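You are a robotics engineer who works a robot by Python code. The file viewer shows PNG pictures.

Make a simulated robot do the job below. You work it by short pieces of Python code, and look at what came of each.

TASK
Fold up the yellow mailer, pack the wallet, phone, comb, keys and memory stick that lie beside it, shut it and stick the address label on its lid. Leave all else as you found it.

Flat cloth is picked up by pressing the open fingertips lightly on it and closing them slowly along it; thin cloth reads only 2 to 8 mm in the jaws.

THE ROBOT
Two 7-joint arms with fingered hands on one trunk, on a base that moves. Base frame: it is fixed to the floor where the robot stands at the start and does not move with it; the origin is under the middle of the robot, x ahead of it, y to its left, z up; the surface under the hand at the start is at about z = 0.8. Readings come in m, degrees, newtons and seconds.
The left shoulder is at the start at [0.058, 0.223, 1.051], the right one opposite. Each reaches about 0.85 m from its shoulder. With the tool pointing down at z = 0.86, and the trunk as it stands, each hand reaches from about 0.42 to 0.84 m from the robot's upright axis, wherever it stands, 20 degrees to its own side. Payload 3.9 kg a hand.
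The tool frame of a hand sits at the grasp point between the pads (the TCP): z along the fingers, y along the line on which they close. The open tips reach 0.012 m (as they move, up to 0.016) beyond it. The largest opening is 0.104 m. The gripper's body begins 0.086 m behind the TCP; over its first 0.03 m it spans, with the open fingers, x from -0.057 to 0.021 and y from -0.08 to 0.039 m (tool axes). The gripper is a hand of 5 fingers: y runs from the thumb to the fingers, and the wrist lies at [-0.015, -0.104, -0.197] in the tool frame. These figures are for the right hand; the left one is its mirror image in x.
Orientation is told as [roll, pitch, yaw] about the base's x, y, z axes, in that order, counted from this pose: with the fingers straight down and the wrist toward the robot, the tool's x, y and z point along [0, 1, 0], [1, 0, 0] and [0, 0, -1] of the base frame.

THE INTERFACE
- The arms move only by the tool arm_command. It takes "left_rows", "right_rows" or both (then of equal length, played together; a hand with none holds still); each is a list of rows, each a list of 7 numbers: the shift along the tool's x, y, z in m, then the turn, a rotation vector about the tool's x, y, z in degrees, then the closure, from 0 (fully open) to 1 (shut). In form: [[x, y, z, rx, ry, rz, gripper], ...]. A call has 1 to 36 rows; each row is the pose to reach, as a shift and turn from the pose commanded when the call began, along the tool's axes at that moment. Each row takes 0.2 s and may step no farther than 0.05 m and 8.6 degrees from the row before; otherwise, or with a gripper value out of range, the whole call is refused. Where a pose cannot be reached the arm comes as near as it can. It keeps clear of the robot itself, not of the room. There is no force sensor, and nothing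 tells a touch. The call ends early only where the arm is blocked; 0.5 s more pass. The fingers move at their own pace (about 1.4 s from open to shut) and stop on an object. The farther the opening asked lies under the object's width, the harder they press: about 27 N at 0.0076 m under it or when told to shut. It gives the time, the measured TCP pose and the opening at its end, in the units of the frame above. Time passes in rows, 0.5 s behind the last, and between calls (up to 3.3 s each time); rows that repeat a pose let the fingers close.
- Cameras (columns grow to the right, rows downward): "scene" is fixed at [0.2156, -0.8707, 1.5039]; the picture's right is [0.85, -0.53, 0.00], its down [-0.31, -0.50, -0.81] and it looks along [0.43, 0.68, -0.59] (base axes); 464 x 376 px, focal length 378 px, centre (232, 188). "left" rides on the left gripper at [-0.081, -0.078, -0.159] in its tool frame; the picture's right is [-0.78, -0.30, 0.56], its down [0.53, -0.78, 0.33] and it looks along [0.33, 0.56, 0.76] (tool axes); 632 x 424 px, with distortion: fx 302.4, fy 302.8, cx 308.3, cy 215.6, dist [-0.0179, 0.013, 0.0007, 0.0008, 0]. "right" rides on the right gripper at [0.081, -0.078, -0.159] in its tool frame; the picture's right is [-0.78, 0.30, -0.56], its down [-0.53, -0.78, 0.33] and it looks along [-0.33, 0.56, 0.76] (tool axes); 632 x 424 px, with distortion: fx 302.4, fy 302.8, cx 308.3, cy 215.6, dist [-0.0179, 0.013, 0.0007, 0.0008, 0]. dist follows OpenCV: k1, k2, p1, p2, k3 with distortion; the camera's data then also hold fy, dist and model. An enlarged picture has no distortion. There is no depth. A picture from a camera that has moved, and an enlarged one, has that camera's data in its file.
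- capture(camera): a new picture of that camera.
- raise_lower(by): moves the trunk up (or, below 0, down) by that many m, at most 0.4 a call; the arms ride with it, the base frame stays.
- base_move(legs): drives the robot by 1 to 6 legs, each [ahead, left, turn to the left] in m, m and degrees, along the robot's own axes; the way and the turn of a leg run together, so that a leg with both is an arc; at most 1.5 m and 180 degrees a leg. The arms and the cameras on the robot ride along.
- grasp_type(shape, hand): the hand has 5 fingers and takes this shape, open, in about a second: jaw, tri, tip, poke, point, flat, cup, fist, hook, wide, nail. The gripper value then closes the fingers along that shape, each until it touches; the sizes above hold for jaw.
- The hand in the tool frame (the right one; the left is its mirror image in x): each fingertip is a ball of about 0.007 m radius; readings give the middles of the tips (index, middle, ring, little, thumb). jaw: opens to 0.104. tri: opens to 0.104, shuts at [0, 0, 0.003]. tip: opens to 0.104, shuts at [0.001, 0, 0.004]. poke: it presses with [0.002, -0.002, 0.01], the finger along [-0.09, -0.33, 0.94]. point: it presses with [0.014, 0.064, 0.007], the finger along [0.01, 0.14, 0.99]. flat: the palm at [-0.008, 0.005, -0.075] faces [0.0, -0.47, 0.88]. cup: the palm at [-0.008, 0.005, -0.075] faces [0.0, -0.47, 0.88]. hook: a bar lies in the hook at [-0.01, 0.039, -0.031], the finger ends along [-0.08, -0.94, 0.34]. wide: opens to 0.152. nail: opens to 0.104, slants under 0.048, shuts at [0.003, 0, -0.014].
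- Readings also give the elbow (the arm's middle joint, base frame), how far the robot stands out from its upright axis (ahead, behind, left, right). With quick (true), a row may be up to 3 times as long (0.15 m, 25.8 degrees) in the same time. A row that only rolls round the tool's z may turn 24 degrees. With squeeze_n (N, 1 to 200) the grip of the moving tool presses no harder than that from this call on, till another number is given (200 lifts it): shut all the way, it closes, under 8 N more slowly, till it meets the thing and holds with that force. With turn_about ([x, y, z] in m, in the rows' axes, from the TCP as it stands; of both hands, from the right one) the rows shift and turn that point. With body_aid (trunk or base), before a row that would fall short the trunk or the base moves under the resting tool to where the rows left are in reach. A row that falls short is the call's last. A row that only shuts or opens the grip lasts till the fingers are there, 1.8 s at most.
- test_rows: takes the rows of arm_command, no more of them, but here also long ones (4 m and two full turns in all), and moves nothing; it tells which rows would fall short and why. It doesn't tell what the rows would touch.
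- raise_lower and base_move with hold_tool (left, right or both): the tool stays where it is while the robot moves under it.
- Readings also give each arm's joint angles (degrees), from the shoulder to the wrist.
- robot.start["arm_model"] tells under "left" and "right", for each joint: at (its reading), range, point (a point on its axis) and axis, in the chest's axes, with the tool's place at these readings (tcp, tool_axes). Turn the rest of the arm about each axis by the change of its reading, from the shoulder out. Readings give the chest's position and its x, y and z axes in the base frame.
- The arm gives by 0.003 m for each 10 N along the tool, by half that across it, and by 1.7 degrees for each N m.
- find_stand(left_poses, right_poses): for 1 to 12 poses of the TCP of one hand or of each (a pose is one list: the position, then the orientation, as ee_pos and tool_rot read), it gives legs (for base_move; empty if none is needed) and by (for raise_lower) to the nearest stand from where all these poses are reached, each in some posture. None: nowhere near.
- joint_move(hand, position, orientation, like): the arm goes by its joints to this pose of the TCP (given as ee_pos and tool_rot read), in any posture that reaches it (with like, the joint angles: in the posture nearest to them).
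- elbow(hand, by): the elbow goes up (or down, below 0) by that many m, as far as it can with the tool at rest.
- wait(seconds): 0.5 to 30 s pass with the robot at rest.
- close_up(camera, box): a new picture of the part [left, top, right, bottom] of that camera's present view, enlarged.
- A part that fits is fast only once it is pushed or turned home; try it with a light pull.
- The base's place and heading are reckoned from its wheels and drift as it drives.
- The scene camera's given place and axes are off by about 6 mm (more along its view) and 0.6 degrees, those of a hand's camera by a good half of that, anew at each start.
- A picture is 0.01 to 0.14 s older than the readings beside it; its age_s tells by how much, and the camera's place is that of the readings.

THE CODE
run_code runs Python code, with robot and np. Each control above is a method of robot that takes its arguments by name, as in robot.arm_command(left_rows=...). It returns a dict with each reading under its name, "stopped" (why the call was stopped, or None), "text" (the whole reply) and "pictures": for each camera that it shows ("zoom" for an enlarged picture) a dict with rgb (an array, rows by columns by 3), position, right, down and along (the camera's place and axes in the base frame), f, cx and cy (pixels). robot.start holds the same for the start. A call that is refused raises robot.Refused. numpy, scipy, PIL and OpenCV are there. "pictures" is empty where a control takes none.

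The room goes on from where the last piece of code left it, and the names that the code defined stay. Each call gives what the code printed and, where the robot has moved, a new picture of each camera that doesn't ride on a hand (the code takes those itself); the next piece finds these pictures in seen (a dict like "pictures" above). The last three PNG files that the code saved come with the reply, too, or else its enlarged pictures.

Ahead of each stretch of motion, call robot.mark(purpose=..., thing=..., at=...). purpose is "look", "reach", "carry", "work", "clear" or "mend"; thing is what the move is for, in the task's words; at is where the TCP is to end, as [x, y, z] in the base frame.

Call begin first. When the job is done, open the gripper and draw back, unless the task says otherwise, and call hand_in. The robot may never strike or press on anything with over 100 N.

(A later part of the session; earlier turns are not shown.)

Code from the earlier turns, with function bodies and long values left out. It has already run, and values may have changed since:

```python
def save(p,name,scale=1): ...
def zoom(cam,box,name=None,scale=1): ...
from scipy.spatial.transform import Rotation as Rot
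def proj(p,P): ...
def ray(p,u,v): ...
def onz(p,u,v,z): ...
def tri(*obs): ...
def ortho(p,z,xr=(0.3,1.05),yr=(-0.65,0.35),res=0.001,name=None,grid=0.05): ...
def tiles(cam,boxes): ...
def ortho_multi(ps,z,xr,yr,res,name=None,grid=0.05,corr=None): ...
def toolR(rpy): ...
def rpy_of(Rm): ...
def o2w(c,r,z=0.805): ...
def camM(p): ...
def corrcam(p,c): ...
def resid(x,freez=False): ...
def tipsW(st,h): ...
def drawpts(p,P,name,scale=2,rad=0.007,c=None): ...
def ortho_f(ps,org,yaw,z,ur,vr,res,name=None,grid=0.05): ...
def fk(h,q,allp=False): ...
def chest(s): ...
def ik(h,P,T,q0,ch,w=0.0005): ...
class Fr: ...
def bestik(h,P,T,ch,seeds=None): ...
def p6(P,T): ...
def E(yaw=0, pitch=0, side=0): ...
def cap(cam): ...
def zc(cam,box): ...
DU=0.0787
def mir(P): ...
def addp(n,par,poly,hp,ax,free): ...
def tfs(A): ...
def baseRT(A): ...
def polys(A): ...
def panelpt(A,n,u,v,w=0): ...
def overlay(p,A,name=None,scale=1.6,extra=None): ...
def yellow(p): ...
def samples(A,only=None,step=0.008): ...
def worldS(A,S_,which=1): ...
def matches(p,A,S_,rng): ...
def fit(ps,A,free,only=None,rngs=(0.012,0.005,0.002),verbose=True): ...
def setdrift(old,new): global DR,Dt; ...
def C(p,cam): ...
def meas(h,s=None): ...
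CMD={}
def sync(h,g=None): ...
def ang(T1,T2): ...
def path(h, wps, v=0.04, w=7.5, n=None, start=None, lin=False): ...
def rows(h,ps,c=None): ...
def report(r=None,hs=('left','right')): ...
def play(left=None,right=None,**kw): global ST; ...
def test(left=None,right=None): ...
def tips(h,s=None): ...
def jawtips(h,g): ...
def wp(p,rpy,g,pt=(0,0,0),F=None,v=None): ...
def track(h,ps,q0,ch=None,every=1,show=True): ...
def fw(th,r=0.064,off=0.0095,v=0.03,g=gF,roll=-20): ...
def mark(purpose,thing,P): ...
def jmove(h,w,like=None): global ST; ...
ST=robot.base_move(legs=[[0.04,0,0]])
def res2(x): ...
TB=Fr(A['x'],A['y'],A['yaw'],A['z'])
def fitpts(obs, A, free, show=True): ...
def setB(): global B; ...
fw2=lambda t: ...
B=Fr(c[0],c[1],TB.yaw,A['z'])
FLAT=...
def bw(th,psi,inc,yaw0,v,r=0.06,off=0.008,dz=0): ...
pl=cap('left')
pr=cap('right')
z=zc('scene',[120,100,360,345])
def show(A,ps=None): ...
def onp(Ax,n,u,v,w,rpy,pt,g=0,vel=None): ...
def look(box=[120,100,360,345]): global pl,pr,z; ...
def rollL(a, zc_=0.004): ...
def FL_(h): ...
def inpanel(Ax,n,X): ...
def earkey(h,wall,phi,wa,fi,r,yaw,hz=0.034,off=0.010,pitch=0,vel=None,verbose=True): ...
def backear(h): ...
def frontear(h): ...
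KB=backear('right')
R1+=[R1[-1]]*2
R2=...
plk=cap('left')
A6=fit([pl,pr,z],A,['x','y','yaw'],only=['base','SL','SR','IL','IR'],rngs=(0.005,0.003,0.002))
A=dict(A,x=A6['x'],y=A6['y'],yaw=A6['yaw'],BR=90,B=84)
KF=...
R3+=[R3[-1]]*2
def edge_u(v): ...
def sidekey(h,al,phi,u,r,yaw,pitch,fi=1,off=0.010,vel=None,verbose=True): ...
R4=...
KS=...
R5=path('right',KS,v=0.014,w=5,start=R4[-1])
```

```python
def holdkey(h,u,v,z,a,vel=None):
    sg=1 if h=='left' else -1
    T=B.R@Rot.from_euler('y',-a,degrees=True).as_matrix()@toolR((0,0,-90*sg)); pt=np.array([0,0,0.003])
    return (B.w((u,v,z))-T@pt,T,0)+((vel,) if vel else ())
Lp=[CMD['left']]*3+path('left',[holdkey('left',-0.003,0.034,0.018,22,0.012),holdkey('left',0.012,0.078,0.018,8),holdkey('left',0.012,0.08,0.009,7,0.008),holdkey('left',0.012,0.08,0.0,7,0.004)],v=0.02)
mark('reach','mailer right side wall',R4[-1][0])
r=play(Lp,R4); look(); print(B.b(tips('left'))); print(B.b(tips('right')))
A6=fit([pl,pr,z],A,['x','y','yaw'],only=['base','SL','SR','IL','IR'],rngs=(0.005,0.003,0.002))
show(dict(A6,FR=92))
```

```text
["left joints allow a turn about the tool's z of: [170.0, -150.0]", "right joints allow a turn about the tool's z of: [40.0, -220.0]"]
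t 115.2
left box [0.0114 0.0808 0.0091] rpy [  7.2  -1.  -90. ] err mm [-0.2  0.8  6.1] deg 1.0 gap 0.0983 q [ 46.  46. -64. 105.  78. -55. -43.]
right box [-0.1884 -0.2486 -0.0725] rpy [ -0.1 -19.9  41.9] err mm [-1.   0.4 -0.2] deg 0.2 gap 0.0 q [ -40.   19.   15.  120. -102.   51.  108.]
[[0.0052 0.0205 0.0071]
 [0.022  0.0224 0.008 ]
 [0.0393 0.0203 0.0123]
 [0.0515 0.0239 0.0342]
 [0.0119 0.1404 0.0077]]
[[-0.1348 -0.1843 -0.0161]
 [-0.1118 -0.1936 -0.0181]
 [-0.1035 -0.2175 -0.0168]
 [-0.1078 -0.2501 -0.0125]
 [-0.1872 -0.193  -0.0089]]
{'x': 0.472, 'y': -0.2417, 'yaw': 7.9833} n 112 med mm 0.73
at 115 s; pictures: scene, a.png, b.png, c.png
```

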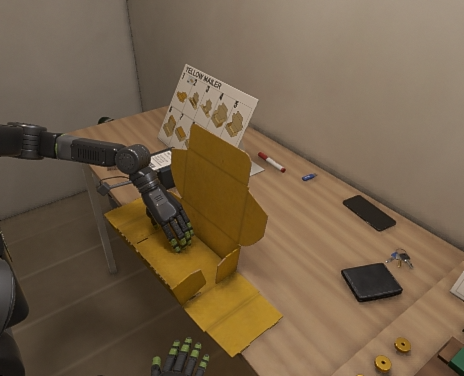

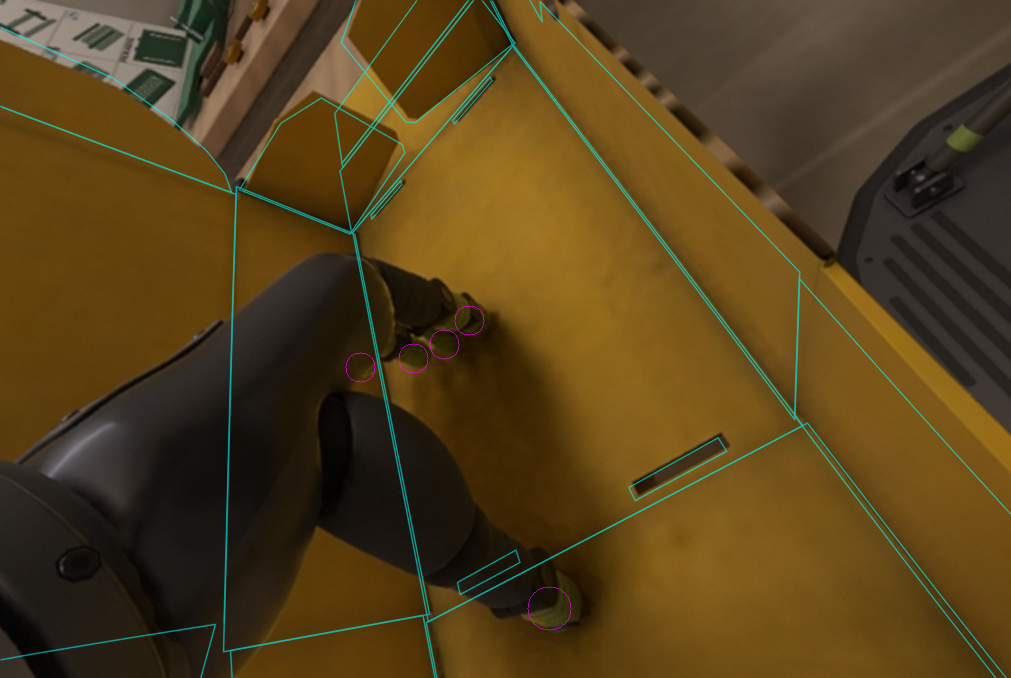

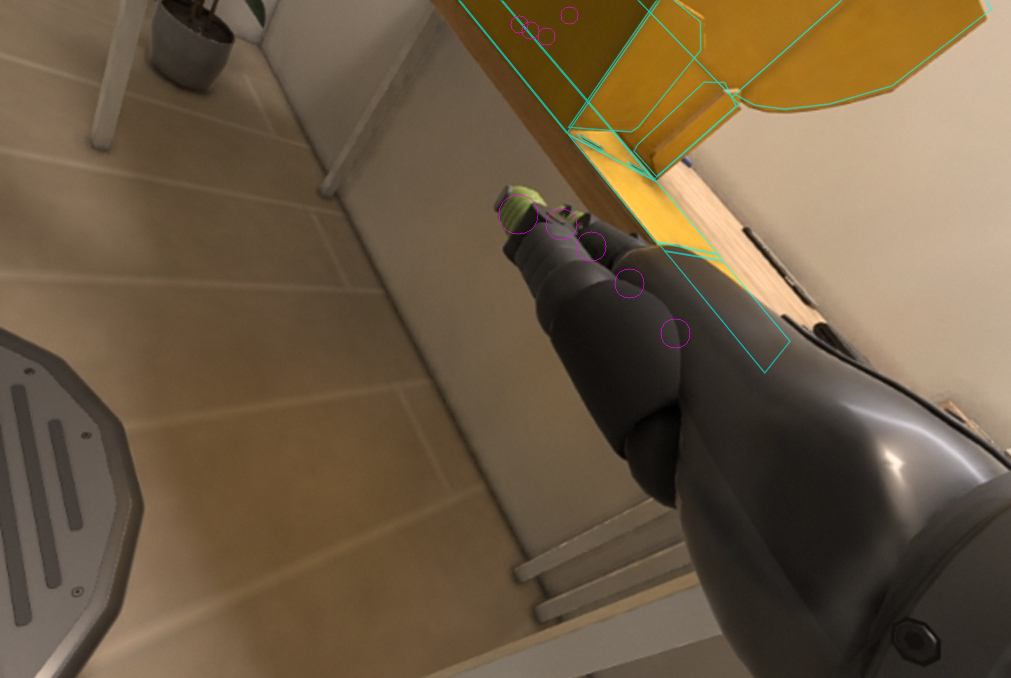

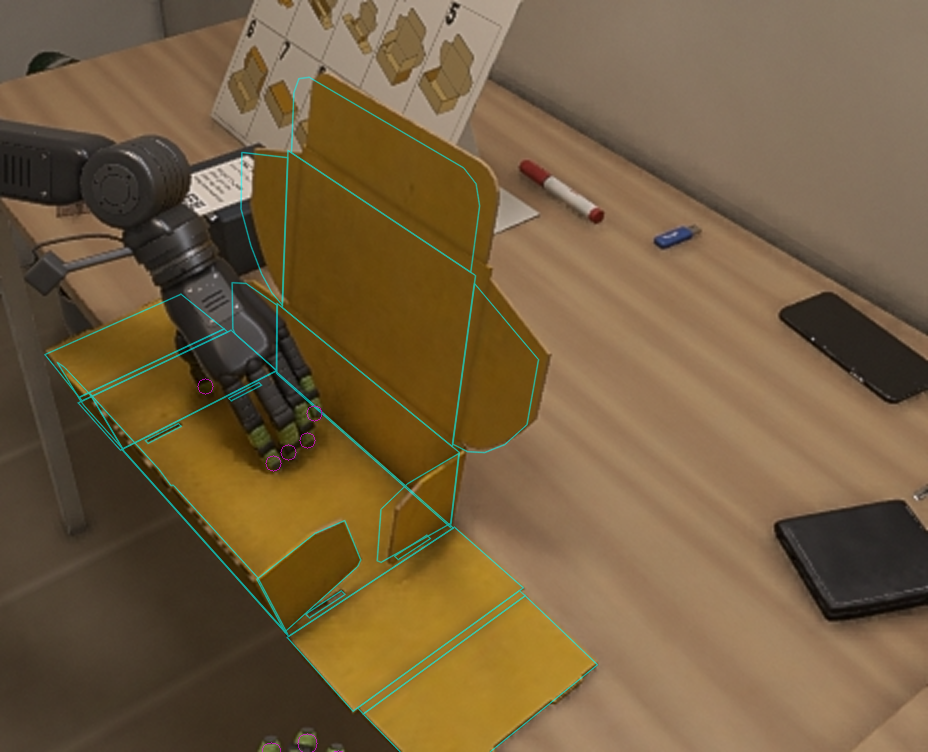

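```python
A=dict(A,x=A6['x'],y=A6['y'],yaw=A6['yaw'],FR=92,BR=82,B=82,F=75,Lid=-2); setB()
def sidepath(h):
    return [sidekey(h,*a,verbose=False,**k) for a,k in [((0,0,-0.071,0.07,42,-20),dict(off=0.017,vel=0.012)),((10,2,-0.069,0.074,44,-20),{}),((25,6,-0.05,0.085,52,-19),{}),((45,10,-0.02,0.10,70,-17),{}),((68,15,0.0,0.115,85,-15),{}),((90,20,0.0,0.125,90,-15),{})]]
R5=path('right',sidepath('right'),v=0.014,w=5)
mark('work','mailer right side wall',R5[-1][0])
r=play(right=R5); look(); print(B.b(tips('left'))); print(B.b(tips('right')))
A6=fit([pl,pr,z],A,['x','y','yaw'],only=['base','SL','IL'],rngs=(0.005,0.003,0.002))
show(dict(A6,SR=89,MR=10,IR=10,BR=90,FR=92))
```

```text
["right joints allow a turn about the tool's z of: [80.0, -300.0]"]
t 120.2
left box [0.0144 0.078  0.0092] rpy [  7.2  -0.9 -90.5] err mm [ 0.9 -1.8  6.2] deg 0.9 gap 0.095 q [ 46.  46. -64. 106.  77. -55. -42.]
right box [-0.0099 -0.2171  0.0774] rpy [  0.3 -15.1  90.1] err mm [ 0.4 -1.7 -0.3] deg 0.4 gap 0.0963 q [ 27.  36. -15.  96. -88.  93. 114.]
[[0.0075 0.0184 0.0058]
 [0.0255 0.0189 0.0071]
 [0.0419 0.0173 0.0123]
 [0.054  0.0208 0.0342]
 [0.0152 0.1338 0.0069]]
[[-0.0217 -0.1308  0.1262]
 [ 0.0012 -0.1192  0.1242]
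 [ 0.0224 -0.1293  0.1259]
 [ 0.0452 -0.153   0.1318]
 [-0.0502 -0.174   0.1378]]
{'x': 0.4705, 'y': -0.2414, 'yaw': 9.0619} n 44 med mm 0.96
at 121 s; pictures: scene, a.png, b.png, c.png
```

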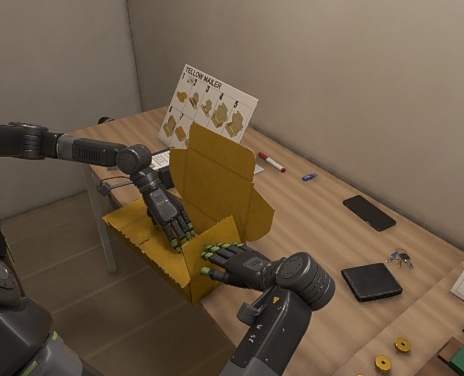

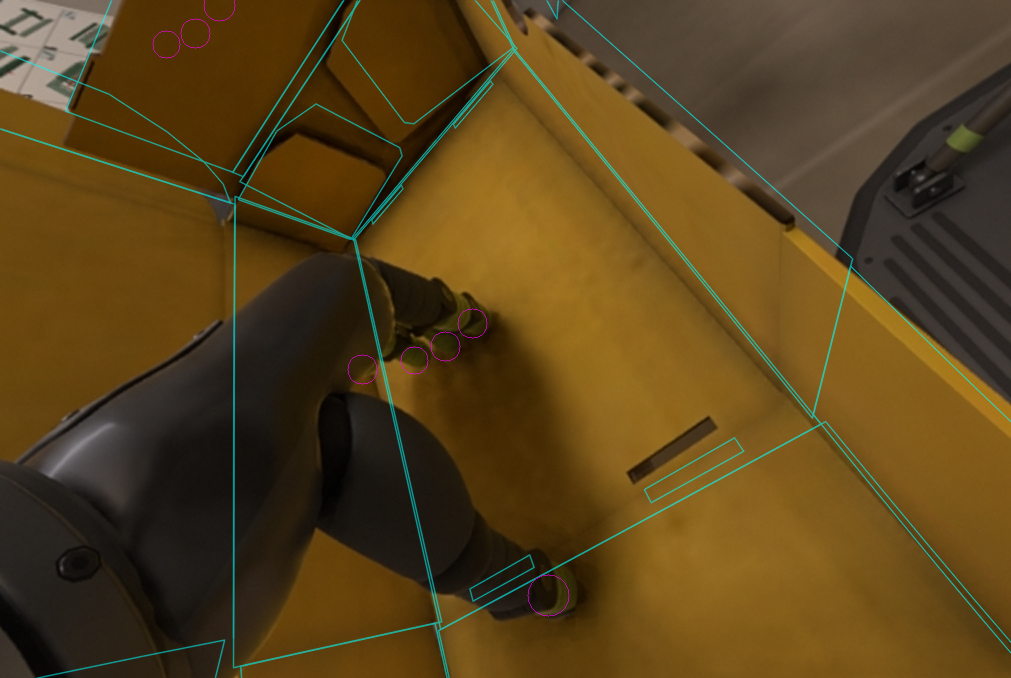

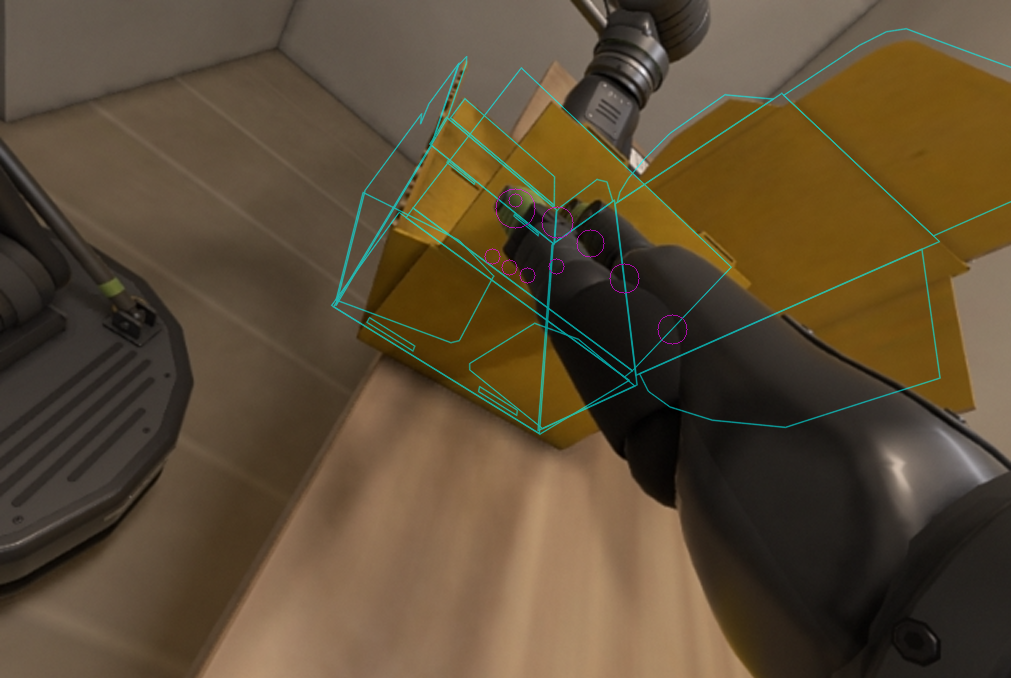

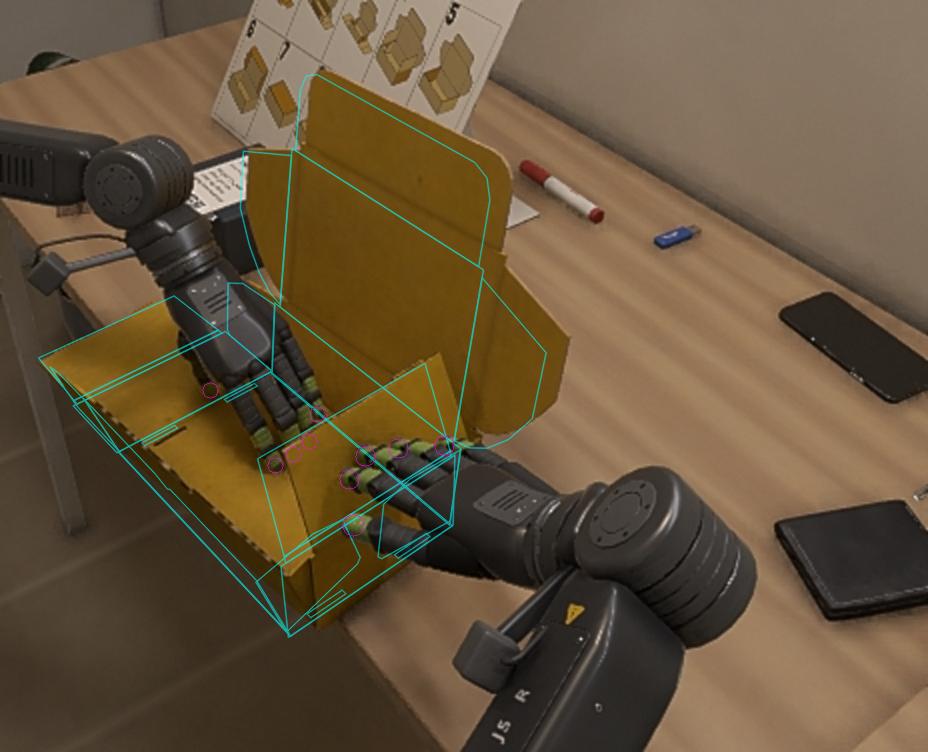

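```python
obs=[(pl,1.6,(630,478),'base',-0.0255,0.119),(pl,1.6,(714,422),'base',-0.058,0.119),(z,2,(152,445),'base',-0.058,0.119),(z,2,(186,427),'base',-0.0255,0.119),(z,2,(316,627),'SR',-0.08,-0.125),(pr,1.6,(358,337),'SR',-0.08,-0.125),(pr,1.6,(561,447),'SR',0.08,-0.125),(z,2,(45,357),'IL',-0.073,0.286),
(z,2,(439,353),'IR',0.073,-0.286),(pr,1.6,(556,102),'IR',-0.073,-0.286),(pr,1.6,(750,287),'IR',0.073,-0.286),(pl,1.6,(66,146),'IR',0.073,-0.286),(z,2,(313,551),'SR',-0.08,-0.2035),(pl,1.6,(229,203),'SR',0.08,-0.2035),
(pl,1.6,(791,229),'F',-0.1565,0.1225),(z,2,(285,573),'F',-0.1565,-0.1225),(pr,1.6,(394,224),'F',-0.1565,-0.1225),(z,2,(569,335),'DR',0.279,-0.183),(z,2,(506,252),'Lid',0.3095,-0.1145),(pr,1.6,(968,268),'Lid',0.3095,-0.1145),(pl,1.6,(224,222),'B',0.1565,-0.1225),
(pl,1.6,(298,133),'BR',0.1385,-0.197),(pl,1.6,(384,173),'BR',0.086,-0.197),(pl,1.6,(326,66),'FR',-0.1385,-0.197),(pl,1.6,(393,137),'FR',-0.086,-0.197)]
A6=fitpts(obs,dict(A6,SR=89,MR=10,IR=10,BR=90,FR=92),['x','y','yaw','roll','SR','MR','F','B','Lid','BR','FR'])
show(A6)
```

```text
{'x': 0.4836, 'y': -0.2437, 'yaw': 12.0299, 'roll': 0.0774, 'SR': 88.8798, 'MR': 12.4402, 'F': 73.3784, 'B': 82.0, 'Lid': -4.2157, 'BR': 95.3641, 'FR': 98.6114} res mm [-2.6  3.1 -3.   3.2  1.8 -0.2 -0.2 -0.5  0.2  1.8 -1.5 -2.6 -1.  -0.6 -4.6  5.2  1.  -0.4 -2.9  0.2 -1.6 -1.5 -5.  -0.2 -1.5  5.2 -2.6  0.5 -1.5  1.3  0.
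  2.  -2.4 -0.7  1.2  0.8 -0.1  3.3 -4.8  1.7 -2.3 -2.1 -0.1  0.4 -1.4 -0.  -1.5  0.1 -4.4  5.1]
at 121 s; pictures: a.png, b.png, c.png
```

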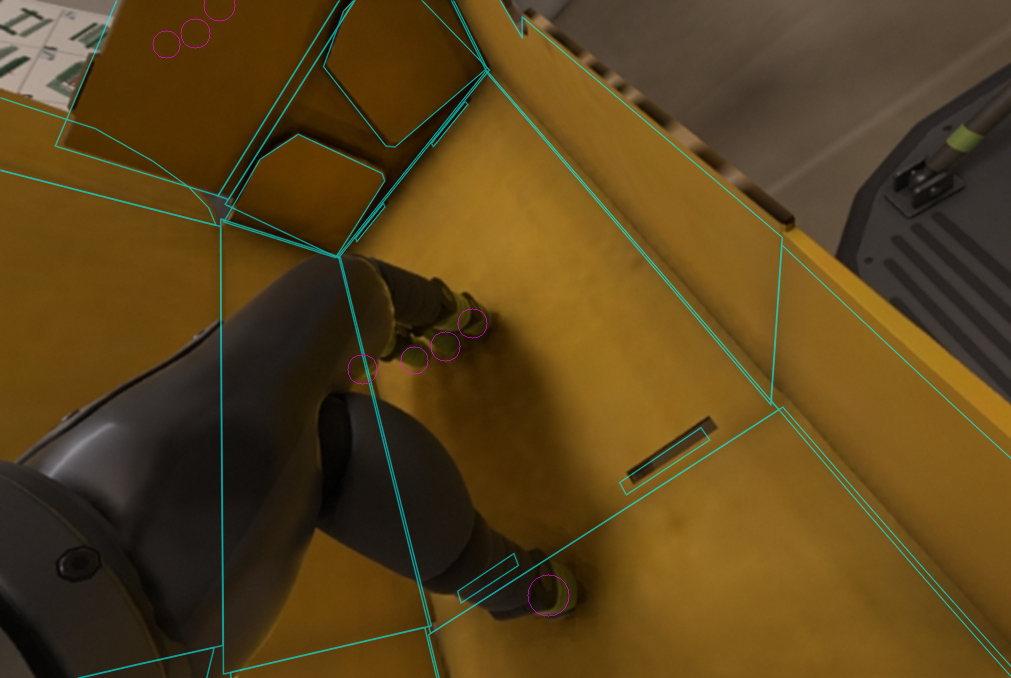

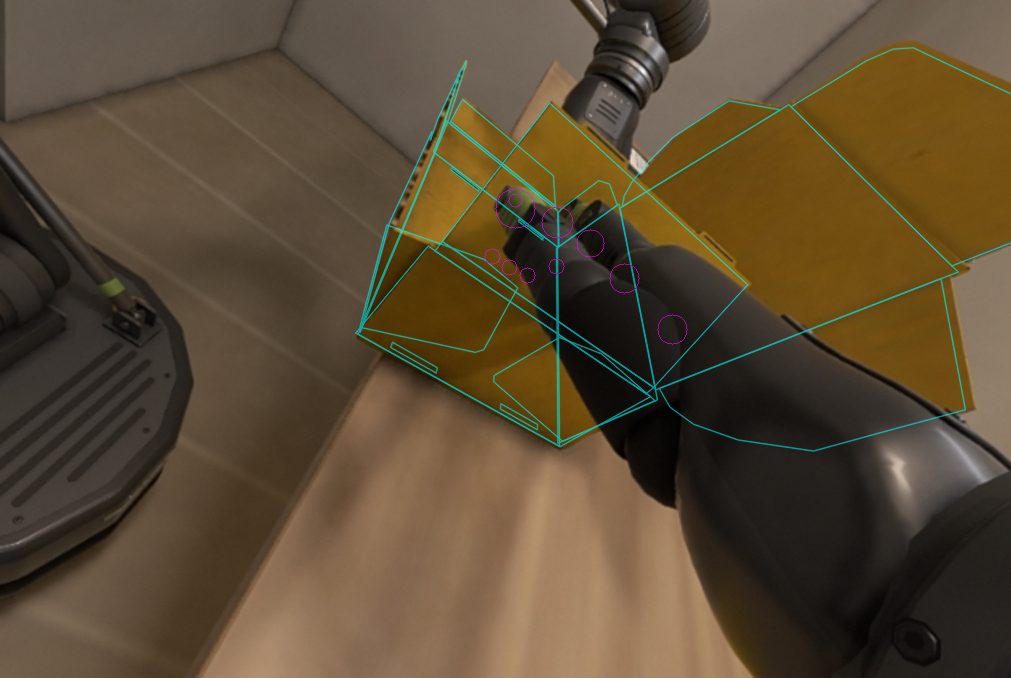

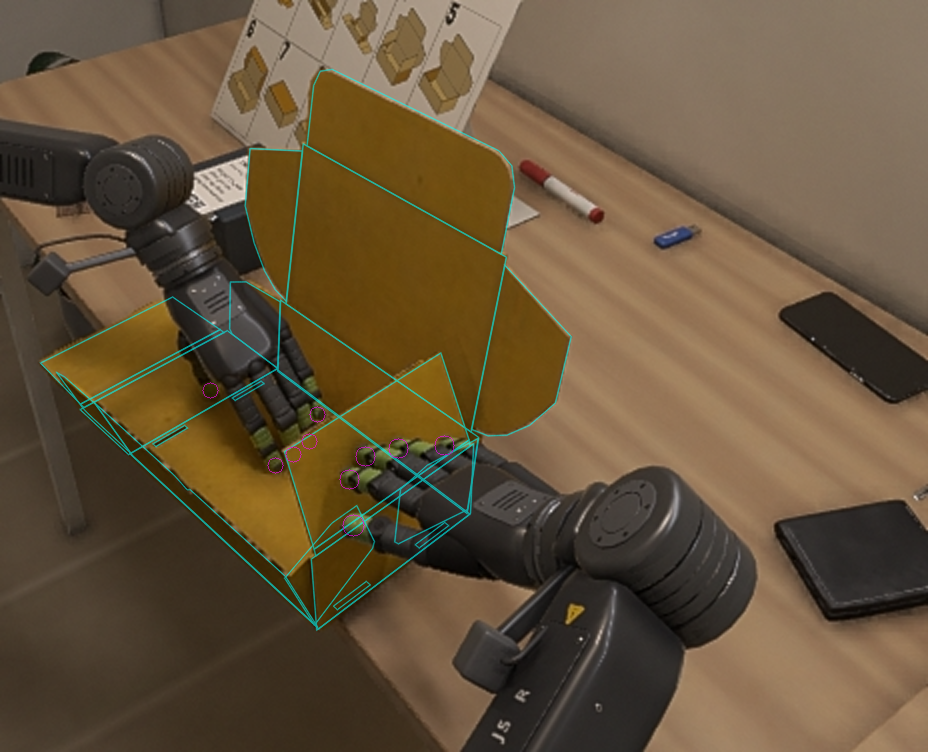

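```python
A=dict(A6,roll=0,IR=10,MR=10); setB()
def shape(h,s,g=0):
    global ST
    ST=robot.grasp_type(shape=s,hand=h); CMD[h]=(CMD[h][0],CMD[h][1],g); print('t',ST['t'],ST['stopped'],ST[h+'_fingertips'])
def rollkey(h,phi,thumb=None,pitch=None,r2=0.058,u=-0.005,g=None,vel=None):
    sg=1 if h=='left' else -1; s='L' if sg>0 else 'R'
    f=B.b(panelpt(dict(A,**{'S'+s:90,'M'+s:phi/2,'I'+s:phi/2}),'I'+s,0,sg*(0.2097+r2),-0.010)); f2=np.array([-sg*f[1],f[2]])
    if thumb is None: d=0.119; pit=pitch
    else: dv=f2-np.array(thumb); d=np.linalg.norm(dv); pit=-np.degrees(np.arctan2(dv[1],dv[0]))
    gg=float(np.clip((0.119-d)/0.104,0,1)); pt=jawtips(h,gg)[1]*[0,1,1]
    return wp((u,f[1],f[2]),(0,pit,-90*sg),gg if g is None else g,pt,v=vel)
def rollA(h): return [rollkey(h,25,pitch=-35),rollkey(h,55,pitch=-35),rollkey(h,80,(-0.139,0.052)),rollkey(h,105,(-0.136,0.045))]
mark('work','mailer right roll-over flap',rollA('right')[-1][0])
shape('right','jaw')
Rp=path('right',rollA('right'),v=0.012,w=5); print([round(p[2],2) for p in Rp])
tr=robot.test_rows(right_rows=rows('right',Rp)); print(tr['text'])
if 'every row' in tr['text']:
    r=play(right=Rp); look(); print(B.b(tips('right')))
    show(dict(A,SR=90,MR=52,IR=52,F=80))
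```

```text
t 122.3 None [[0.0058, 0.0593, 0.0021], [-0.0111, 0.061, 0.0036], [-0.0277, 0.0619, -0.0006], [-0.0437, 0.059, -0.0212], [0.0104, -0.0534, 0.004]]
[0.0, 0.0, 0.0, 0.0, 0.0, 0.0, 0.0, 0.0, 0.01, 0.12, 0.24, 0.31, 0.34, 0.37]
every row is in reach
right fingertips at the last pose, as now bent (base frame): [[0.482, -0.289, 0.887], [0.499, -0.288, 0.885], [0.515, -0.282, 0.89], [0.533, -0.288, 0.907], [0.507, -0.396, 0.843]]
["right joints allow a turn about the tool's z of: [70.0, -360.0]"]
t 126.1
left box [0.0087 0.0813 0.009 ] rpy [  7.4  -0.7 -94.7] err mm [ 0.6 -1.7  6. ] deg 0.9 gap 0.0939 q [ 46.  46. -64. 105.  77. -55. -43.]
right box [-0.0031 -0.1003  0.0664] rpy [ -0.5 -23.   90.1] err mm [ 1.9 -0.4  2.3] deg 0.9 gap 0.0593 q [ 31.  22. -22.  90. -92.  88. 113.]
[[-0.0095 -0.0627  0.0777]
 [ 0.0082 -0.0606  0.0787]
 [ 0.0238 -0.0624  0.0838]
 [ 0.0391 -0.0667  0.0955]
 [-0.0035 -0.1286  0.0515]]
at 127 s; pictures: scene, a.png, b.png, c.png
```

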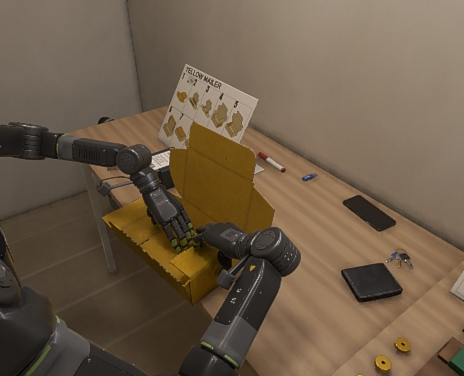

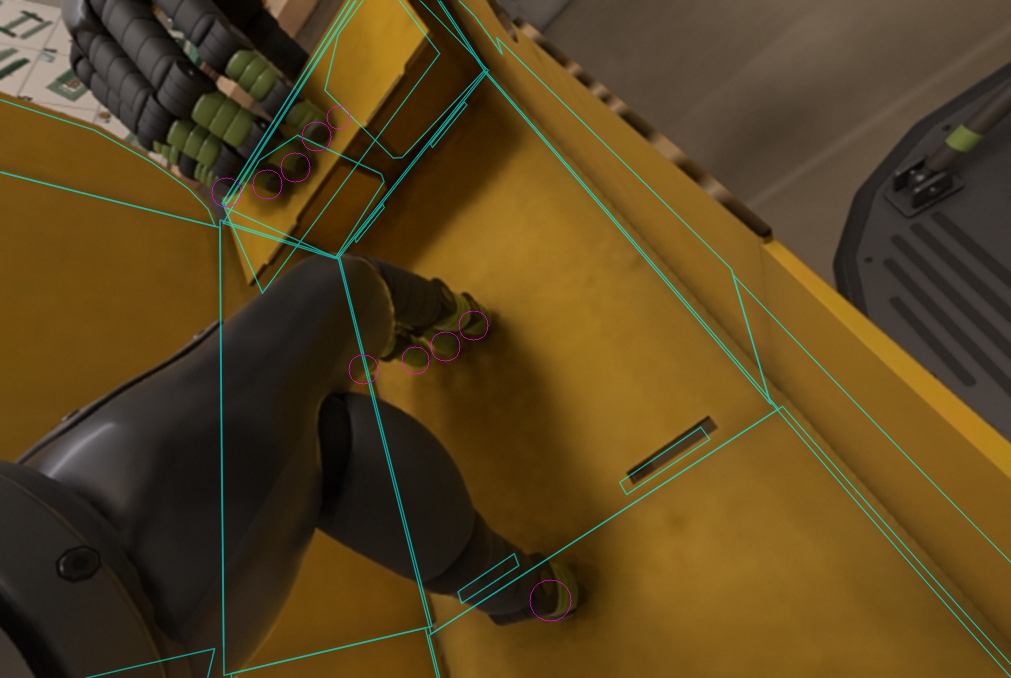

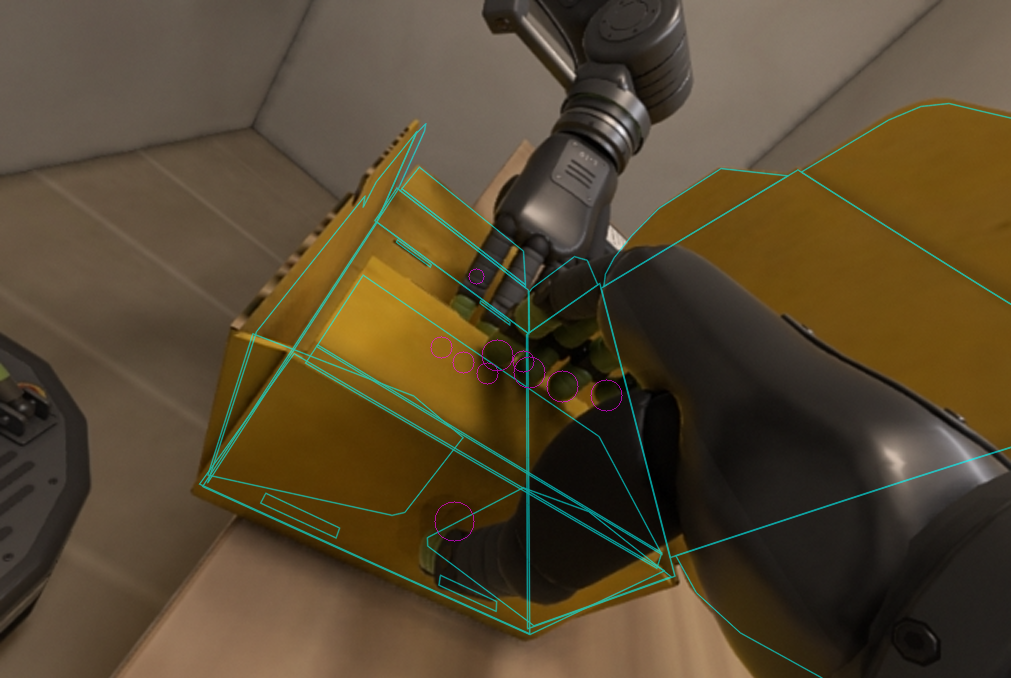

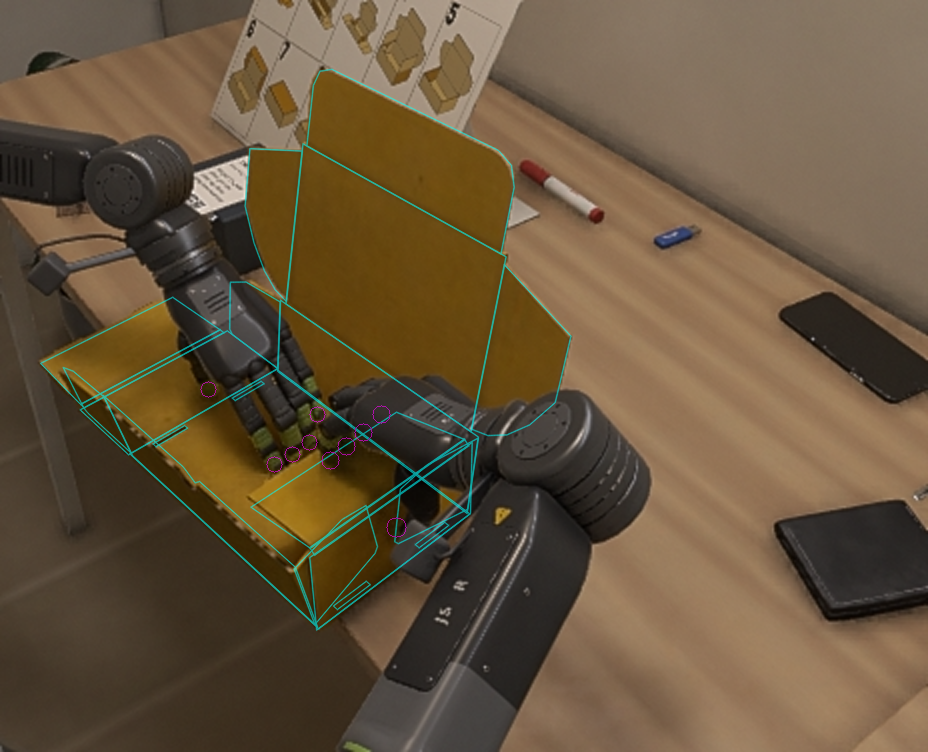

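```python
def rollB(h): return [rollkey(h,130,(-0.137,0.04)),rollkey(h,152,(-0.137,0.034)),rollkey(h,168,(-0.137,0.027))]
sgn={'left':1,'right':-1}
Rp=path('right',rollB('right')+[wp((-0.005,-0.1225,0.027),(0,0,90),0.93,v=0.006)],v=0.008,w=4)
Rp+=[(Rp[-1][0],Rp[-1][1],1.0)]*2
print([round(p[2],2) for p in Rp])
r=play(right=Rp); look(); print(B.b(tips('right')))
show(dict(A,SR=90,MR=90,IR=90,F=80))
```

```text
[0.4, 0.43, 0.46, 0.5, 0.56, 0.61, 0.7, 0.81, 0.93, 1.0, 1.0]
STOPPED stopped in row 7 (right hand): the arm was blocked; the commanded pose is now the measured one
t: 130.8
left_ee_pos: [0.4773, -0.1609, 0.8142]
left_tool_rot: [7.7, -1.0, -82.5]
left_finger_gap: 0.0905
left_shape: jaw
left_fingertips: [[-0.0068, 0.0585, 0.0029], [0.0097, 0.0537, 0.0039], [0.028, 0.0605, 0.0014], [0.0428, 0.0573, -0.0189], [-0.0022, -0.0562, 0.0018]]
left_joint angles: [46.2, 46.0, -63.6, 105.5, 77.3, -54.8, -42.7]
left_elbow: [0.2363, 0.1589, 1.0227]
right_ee_pos: [0.5046, -0.3399, 0.8797]
right_tool_rot: [-1.4, -9.9, 102.6]
right_finger_gap: 0.0502
right_shape: jaw
right_fingertips: [[0.0061, 0.0319, 0.0032], [-0.0109, 0.034, 0.0031], [-0.0272, 0.0291, -0.0005], [-0.0425, 0.0298, -0.0118], [0.0008, -0.0309, 0.0034]]
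right_joint angles: [36.7, 22.9, -29.1, 95.0, -100.8, 90.2, 122.4]
right_elbow: [0.3083, -0.6271, 0.9488]
right joints allow a turn about the tool's z of: [70.0, -340.0]
trunk travel left (down, up): [-0.304, 0.088]
robot x, y, heading: [0.0764, -0.3005, 4.1]
stands out: [0.51, 0.366, 0.522, 0.417]
chest position: [0.0559, -0.3027, 1.1899]
chest axes: [[0.9969, 0.0729, -0.0303], [-0.0729, 0.9973, 0.0004], [0.0303, 0.0018, 0.9995]]
stopped in row 7 (right hand): the arm was blocked; the commanded pose is now the measured one
t 130.8
left box [0.0111 0.0823 0.0106] rpy [  7.7  -1.  -94.5] err mm [ 3.  -0.7  7.6] deg 1.2 gap 0.0905 q [ 46.  46. -64. 106.  77. -55. -43.]
right box [ 0.0005 -0.0985  0.0761] rpy [-1.4 -9.9 90.6] err mm [ 5.5 24.  49.1] deg 10.0 gap 0.0502 q [  37.   23.  -29.   95. -101.   90.  122.]
[[-0.0059 -0.0665  0.0783]
 [ 0.0111 -0.0644  0.0792]
 [ 0.0274 -0.0697  0.0823]
 [ 0.0424 -0.0709  0.0939]
 [ 0.     -0.1283  0.0674]]
at 132 s; pictures: scene, a.png, b.png, c.png
```

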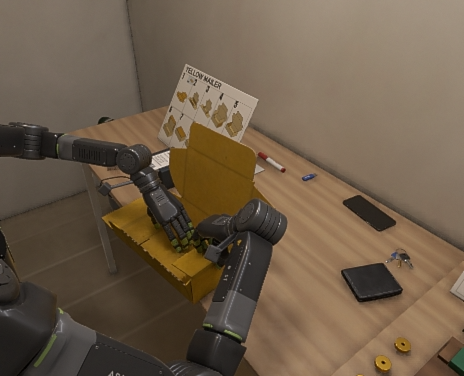

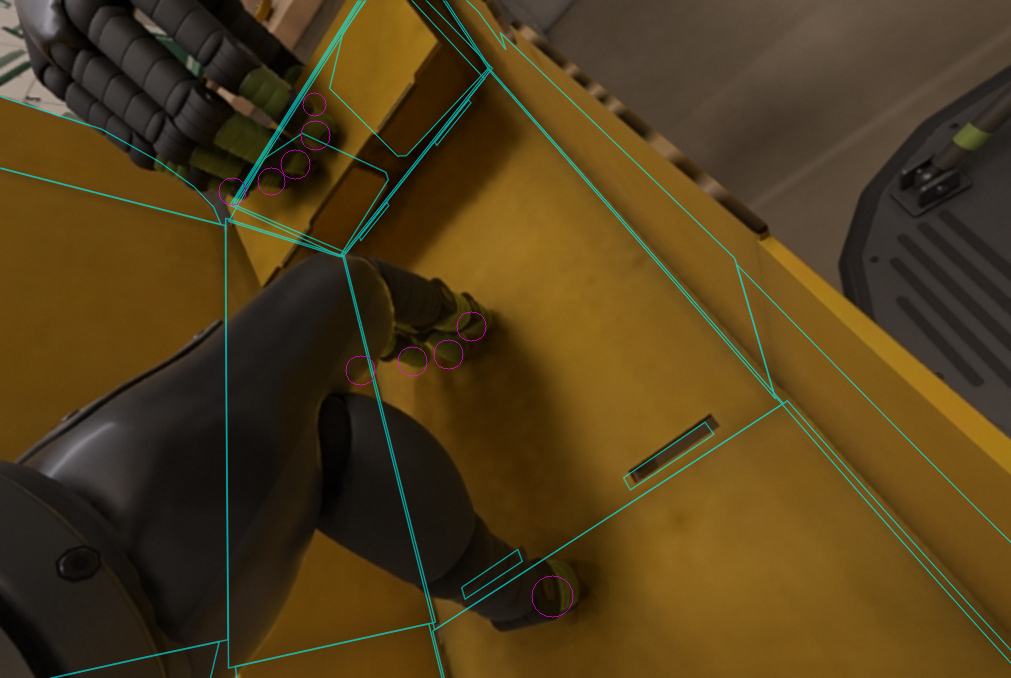

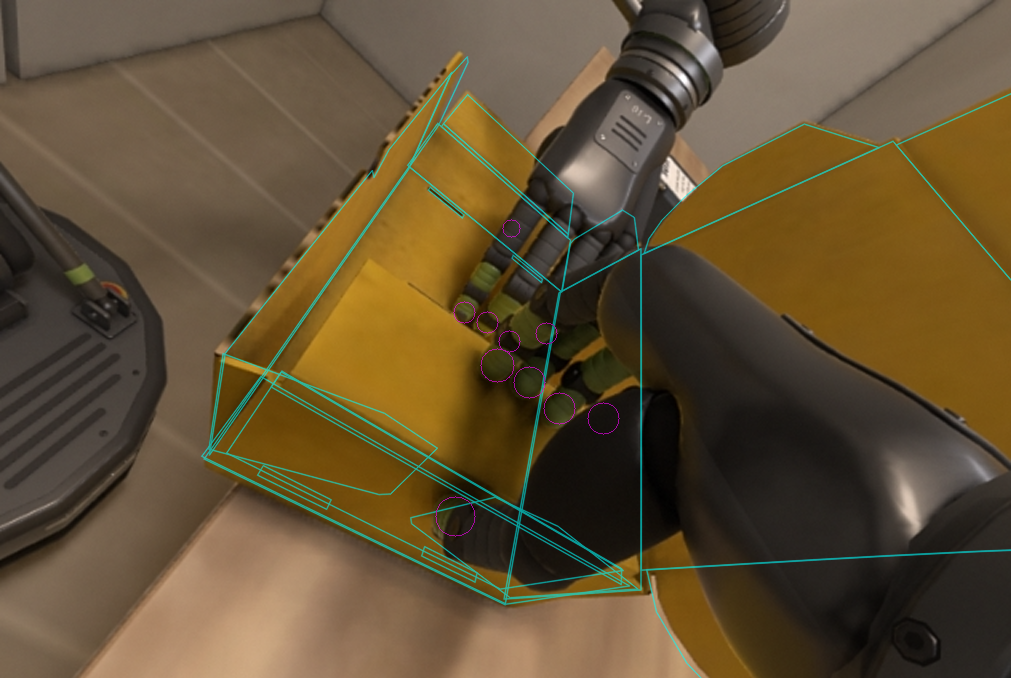

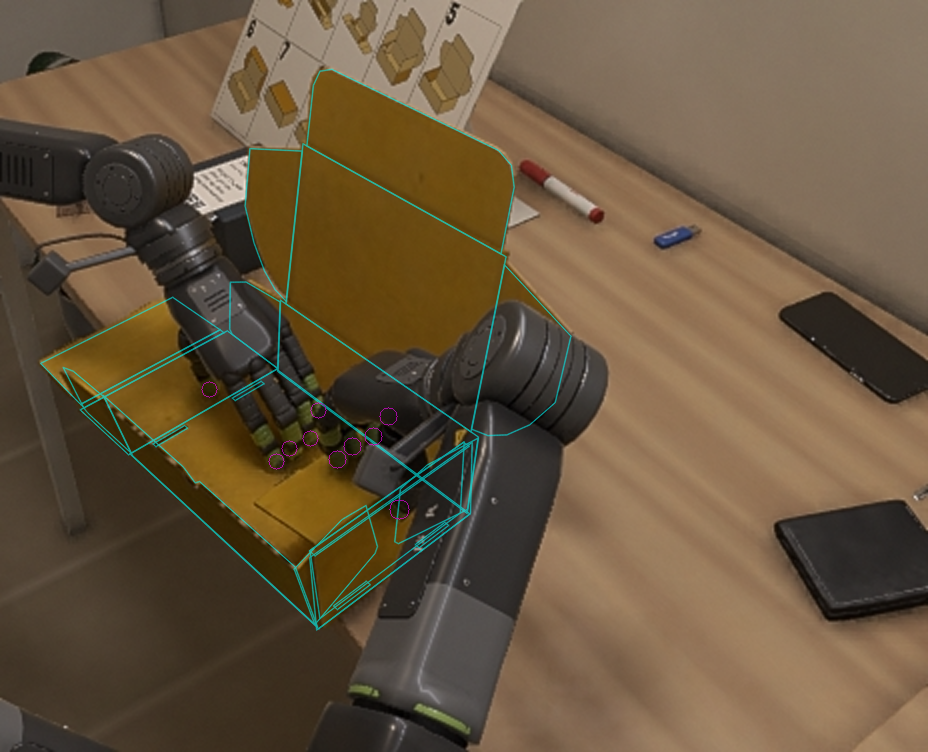

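```python
sync('right',0.6)
a=zoom('right',[110,170,290,310],'a.png',1.7)
b=zoom('left',[130,0,330,190],'b.png',1.7)
c=zoom('scene',[178,250,238,305],'c.png',2.2)
```

```text
at 136 s; pictures: a.png, b.png, c.png
```

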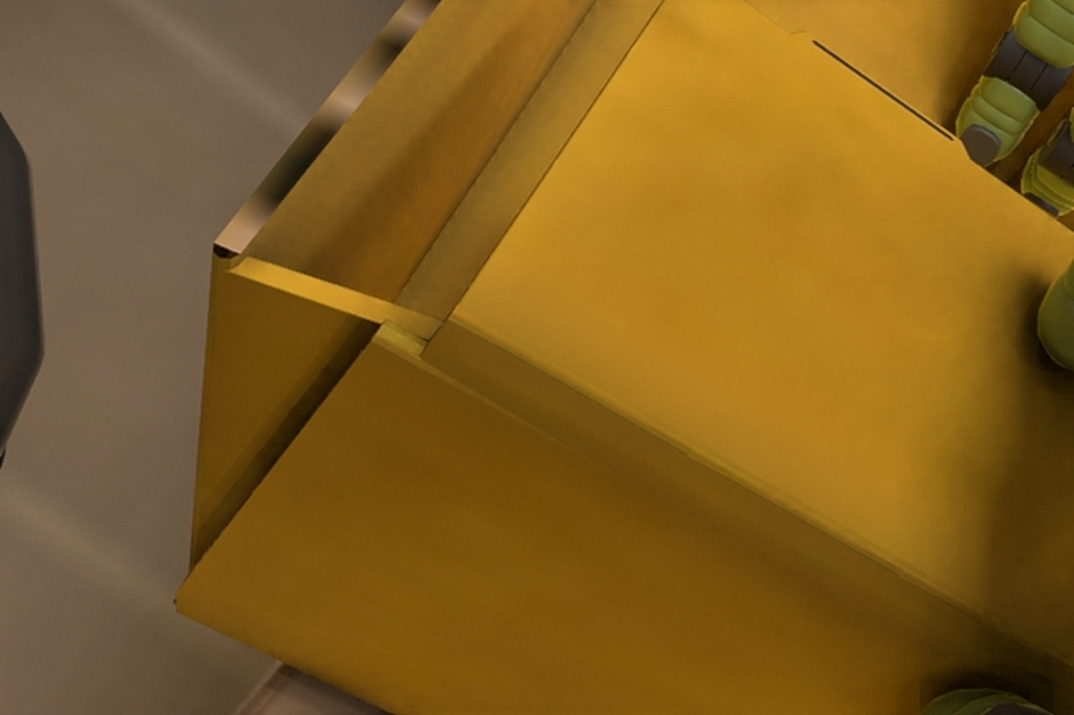

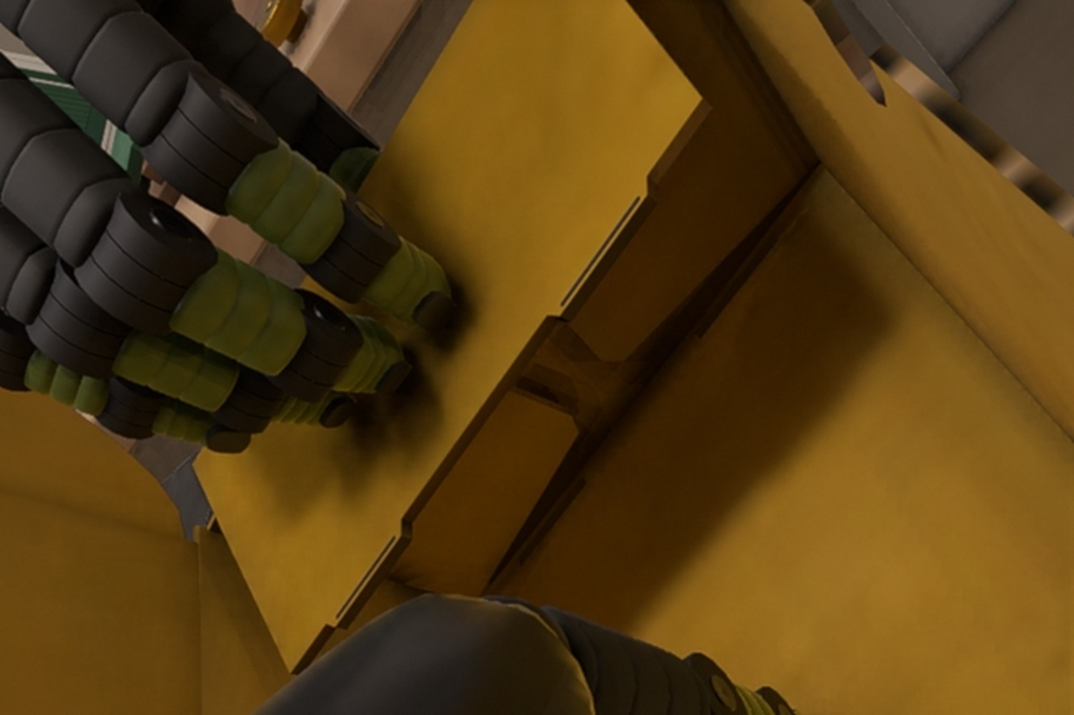

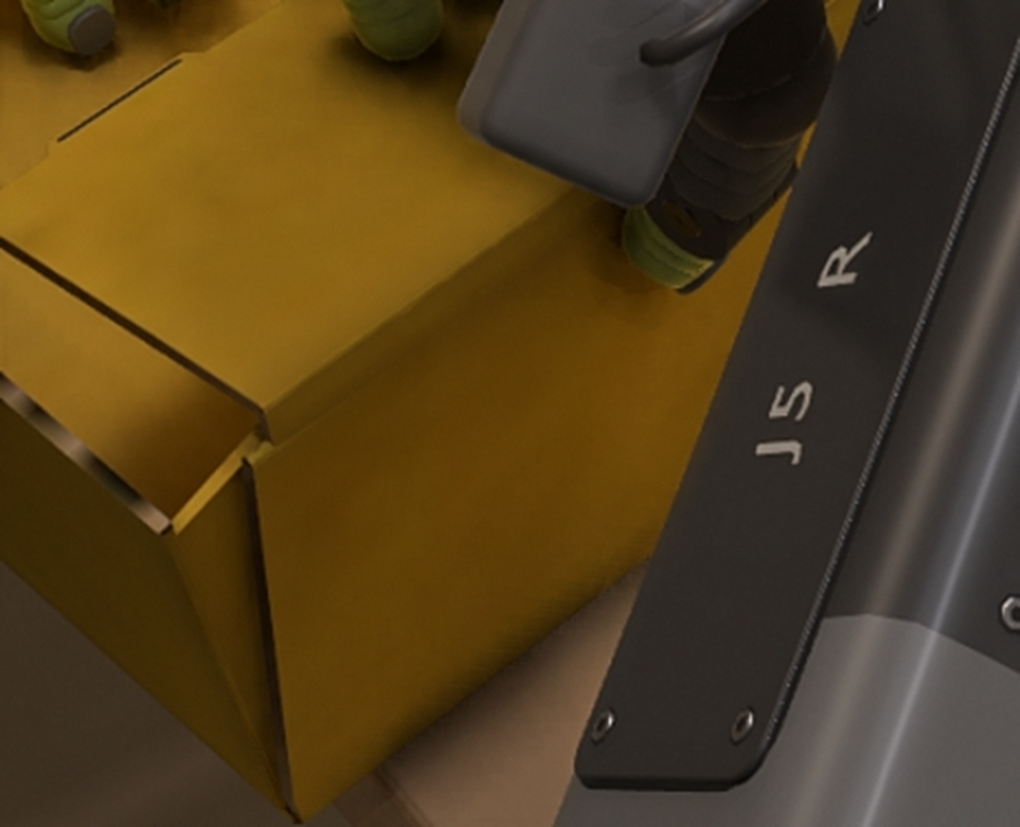

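```python
def rollkey(h,phi,thumb=None,pitch=None,r2=0.057,u=-0.005,g=None,vel=None,wall=90):
    sg=sgn[h]; s='L' if sg>0 else 'R'
    f=B.b(panelpt(dict(A,**{'S'+s:wall,'M'+s:phi/2,'I'+s:phi/2}),'I'+s,0,sg*(0.2097+r2),-0.010)); f2=np.array([-sg*f[1],f[2]])
    if thumb is None: d=0.119; pit=pitch
    elif pitch is not None: d=(f2[0]-thumb)/np.cos(np.radians(pitch)); pit=pitch
    else: dv=f2-np.array(thumb); d=np.linalg.norm(dv); pit=-np.degrees(np.arctan2(dv[1],dv[0]))
    gg=float(np.clip((0.119-d)/0.104,0,1)); pt=jawtips(h,gg)[1]*[0,1,1]
    print('phi',phi,'finger',f2,'g %.2f'%gg)
    return wp((u,f[1],f[2]),(0,pit,-90*sg),gg if g is None else g,pt,v=vel)
def err(h): return (meas(h)[0]-CMD[h][0])@B.R*1000
mark('mend','mailer right roll-over flap',B.w((-0.005,-0.1225,0.027)))
K=[rollkey('right',112,-0.153,-8,wall=85),rollkey('right',128,-0.151,-5,wall=83)]
r=play(right=path('right',K,v=0.005,w=3)); print(B.b(tips('right')))
look(); show(dict(A,SR=83,MR=64,IR=64,F=78))
```

```text
phi 112 finger [-0.0698  0.0734] g 0.34
phi 128 finger [-0.0758  0.059 ] g 0.42
["right joints allow a turn about the tool's z of: [60.0, -320.0]"]
t 137.6
left box [0.0087 0.0822 0.0098] rpy [  7.7  -0.8 -94.3] err mm [ 0.6 -0.8  6.8] deg 1.1 gap 0.0917 q [ 46.  46. -64. 105.  77. -55. -42.]
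right box [-0.0026 -0.1112  0.0754] rpy [-1.5 -6.6 89.8] err mm [ 2.4  2.  15.6] deg 2.2 gap 0.0629 q [  37.   24.  -30.   96. -102.   91.  124.]
[[-0.0089 -0.0711  0.0749]
 [ 0.0085 -0.0715  0.0787]
 [ 0.0238 -0.0734  0.0806]
 [ 0.0409 -0.0726  0.0926]
 [-0.0034 -0.149   0.0678]]
at 139 s; pictures: scene, a.png, b.png, c.png
```

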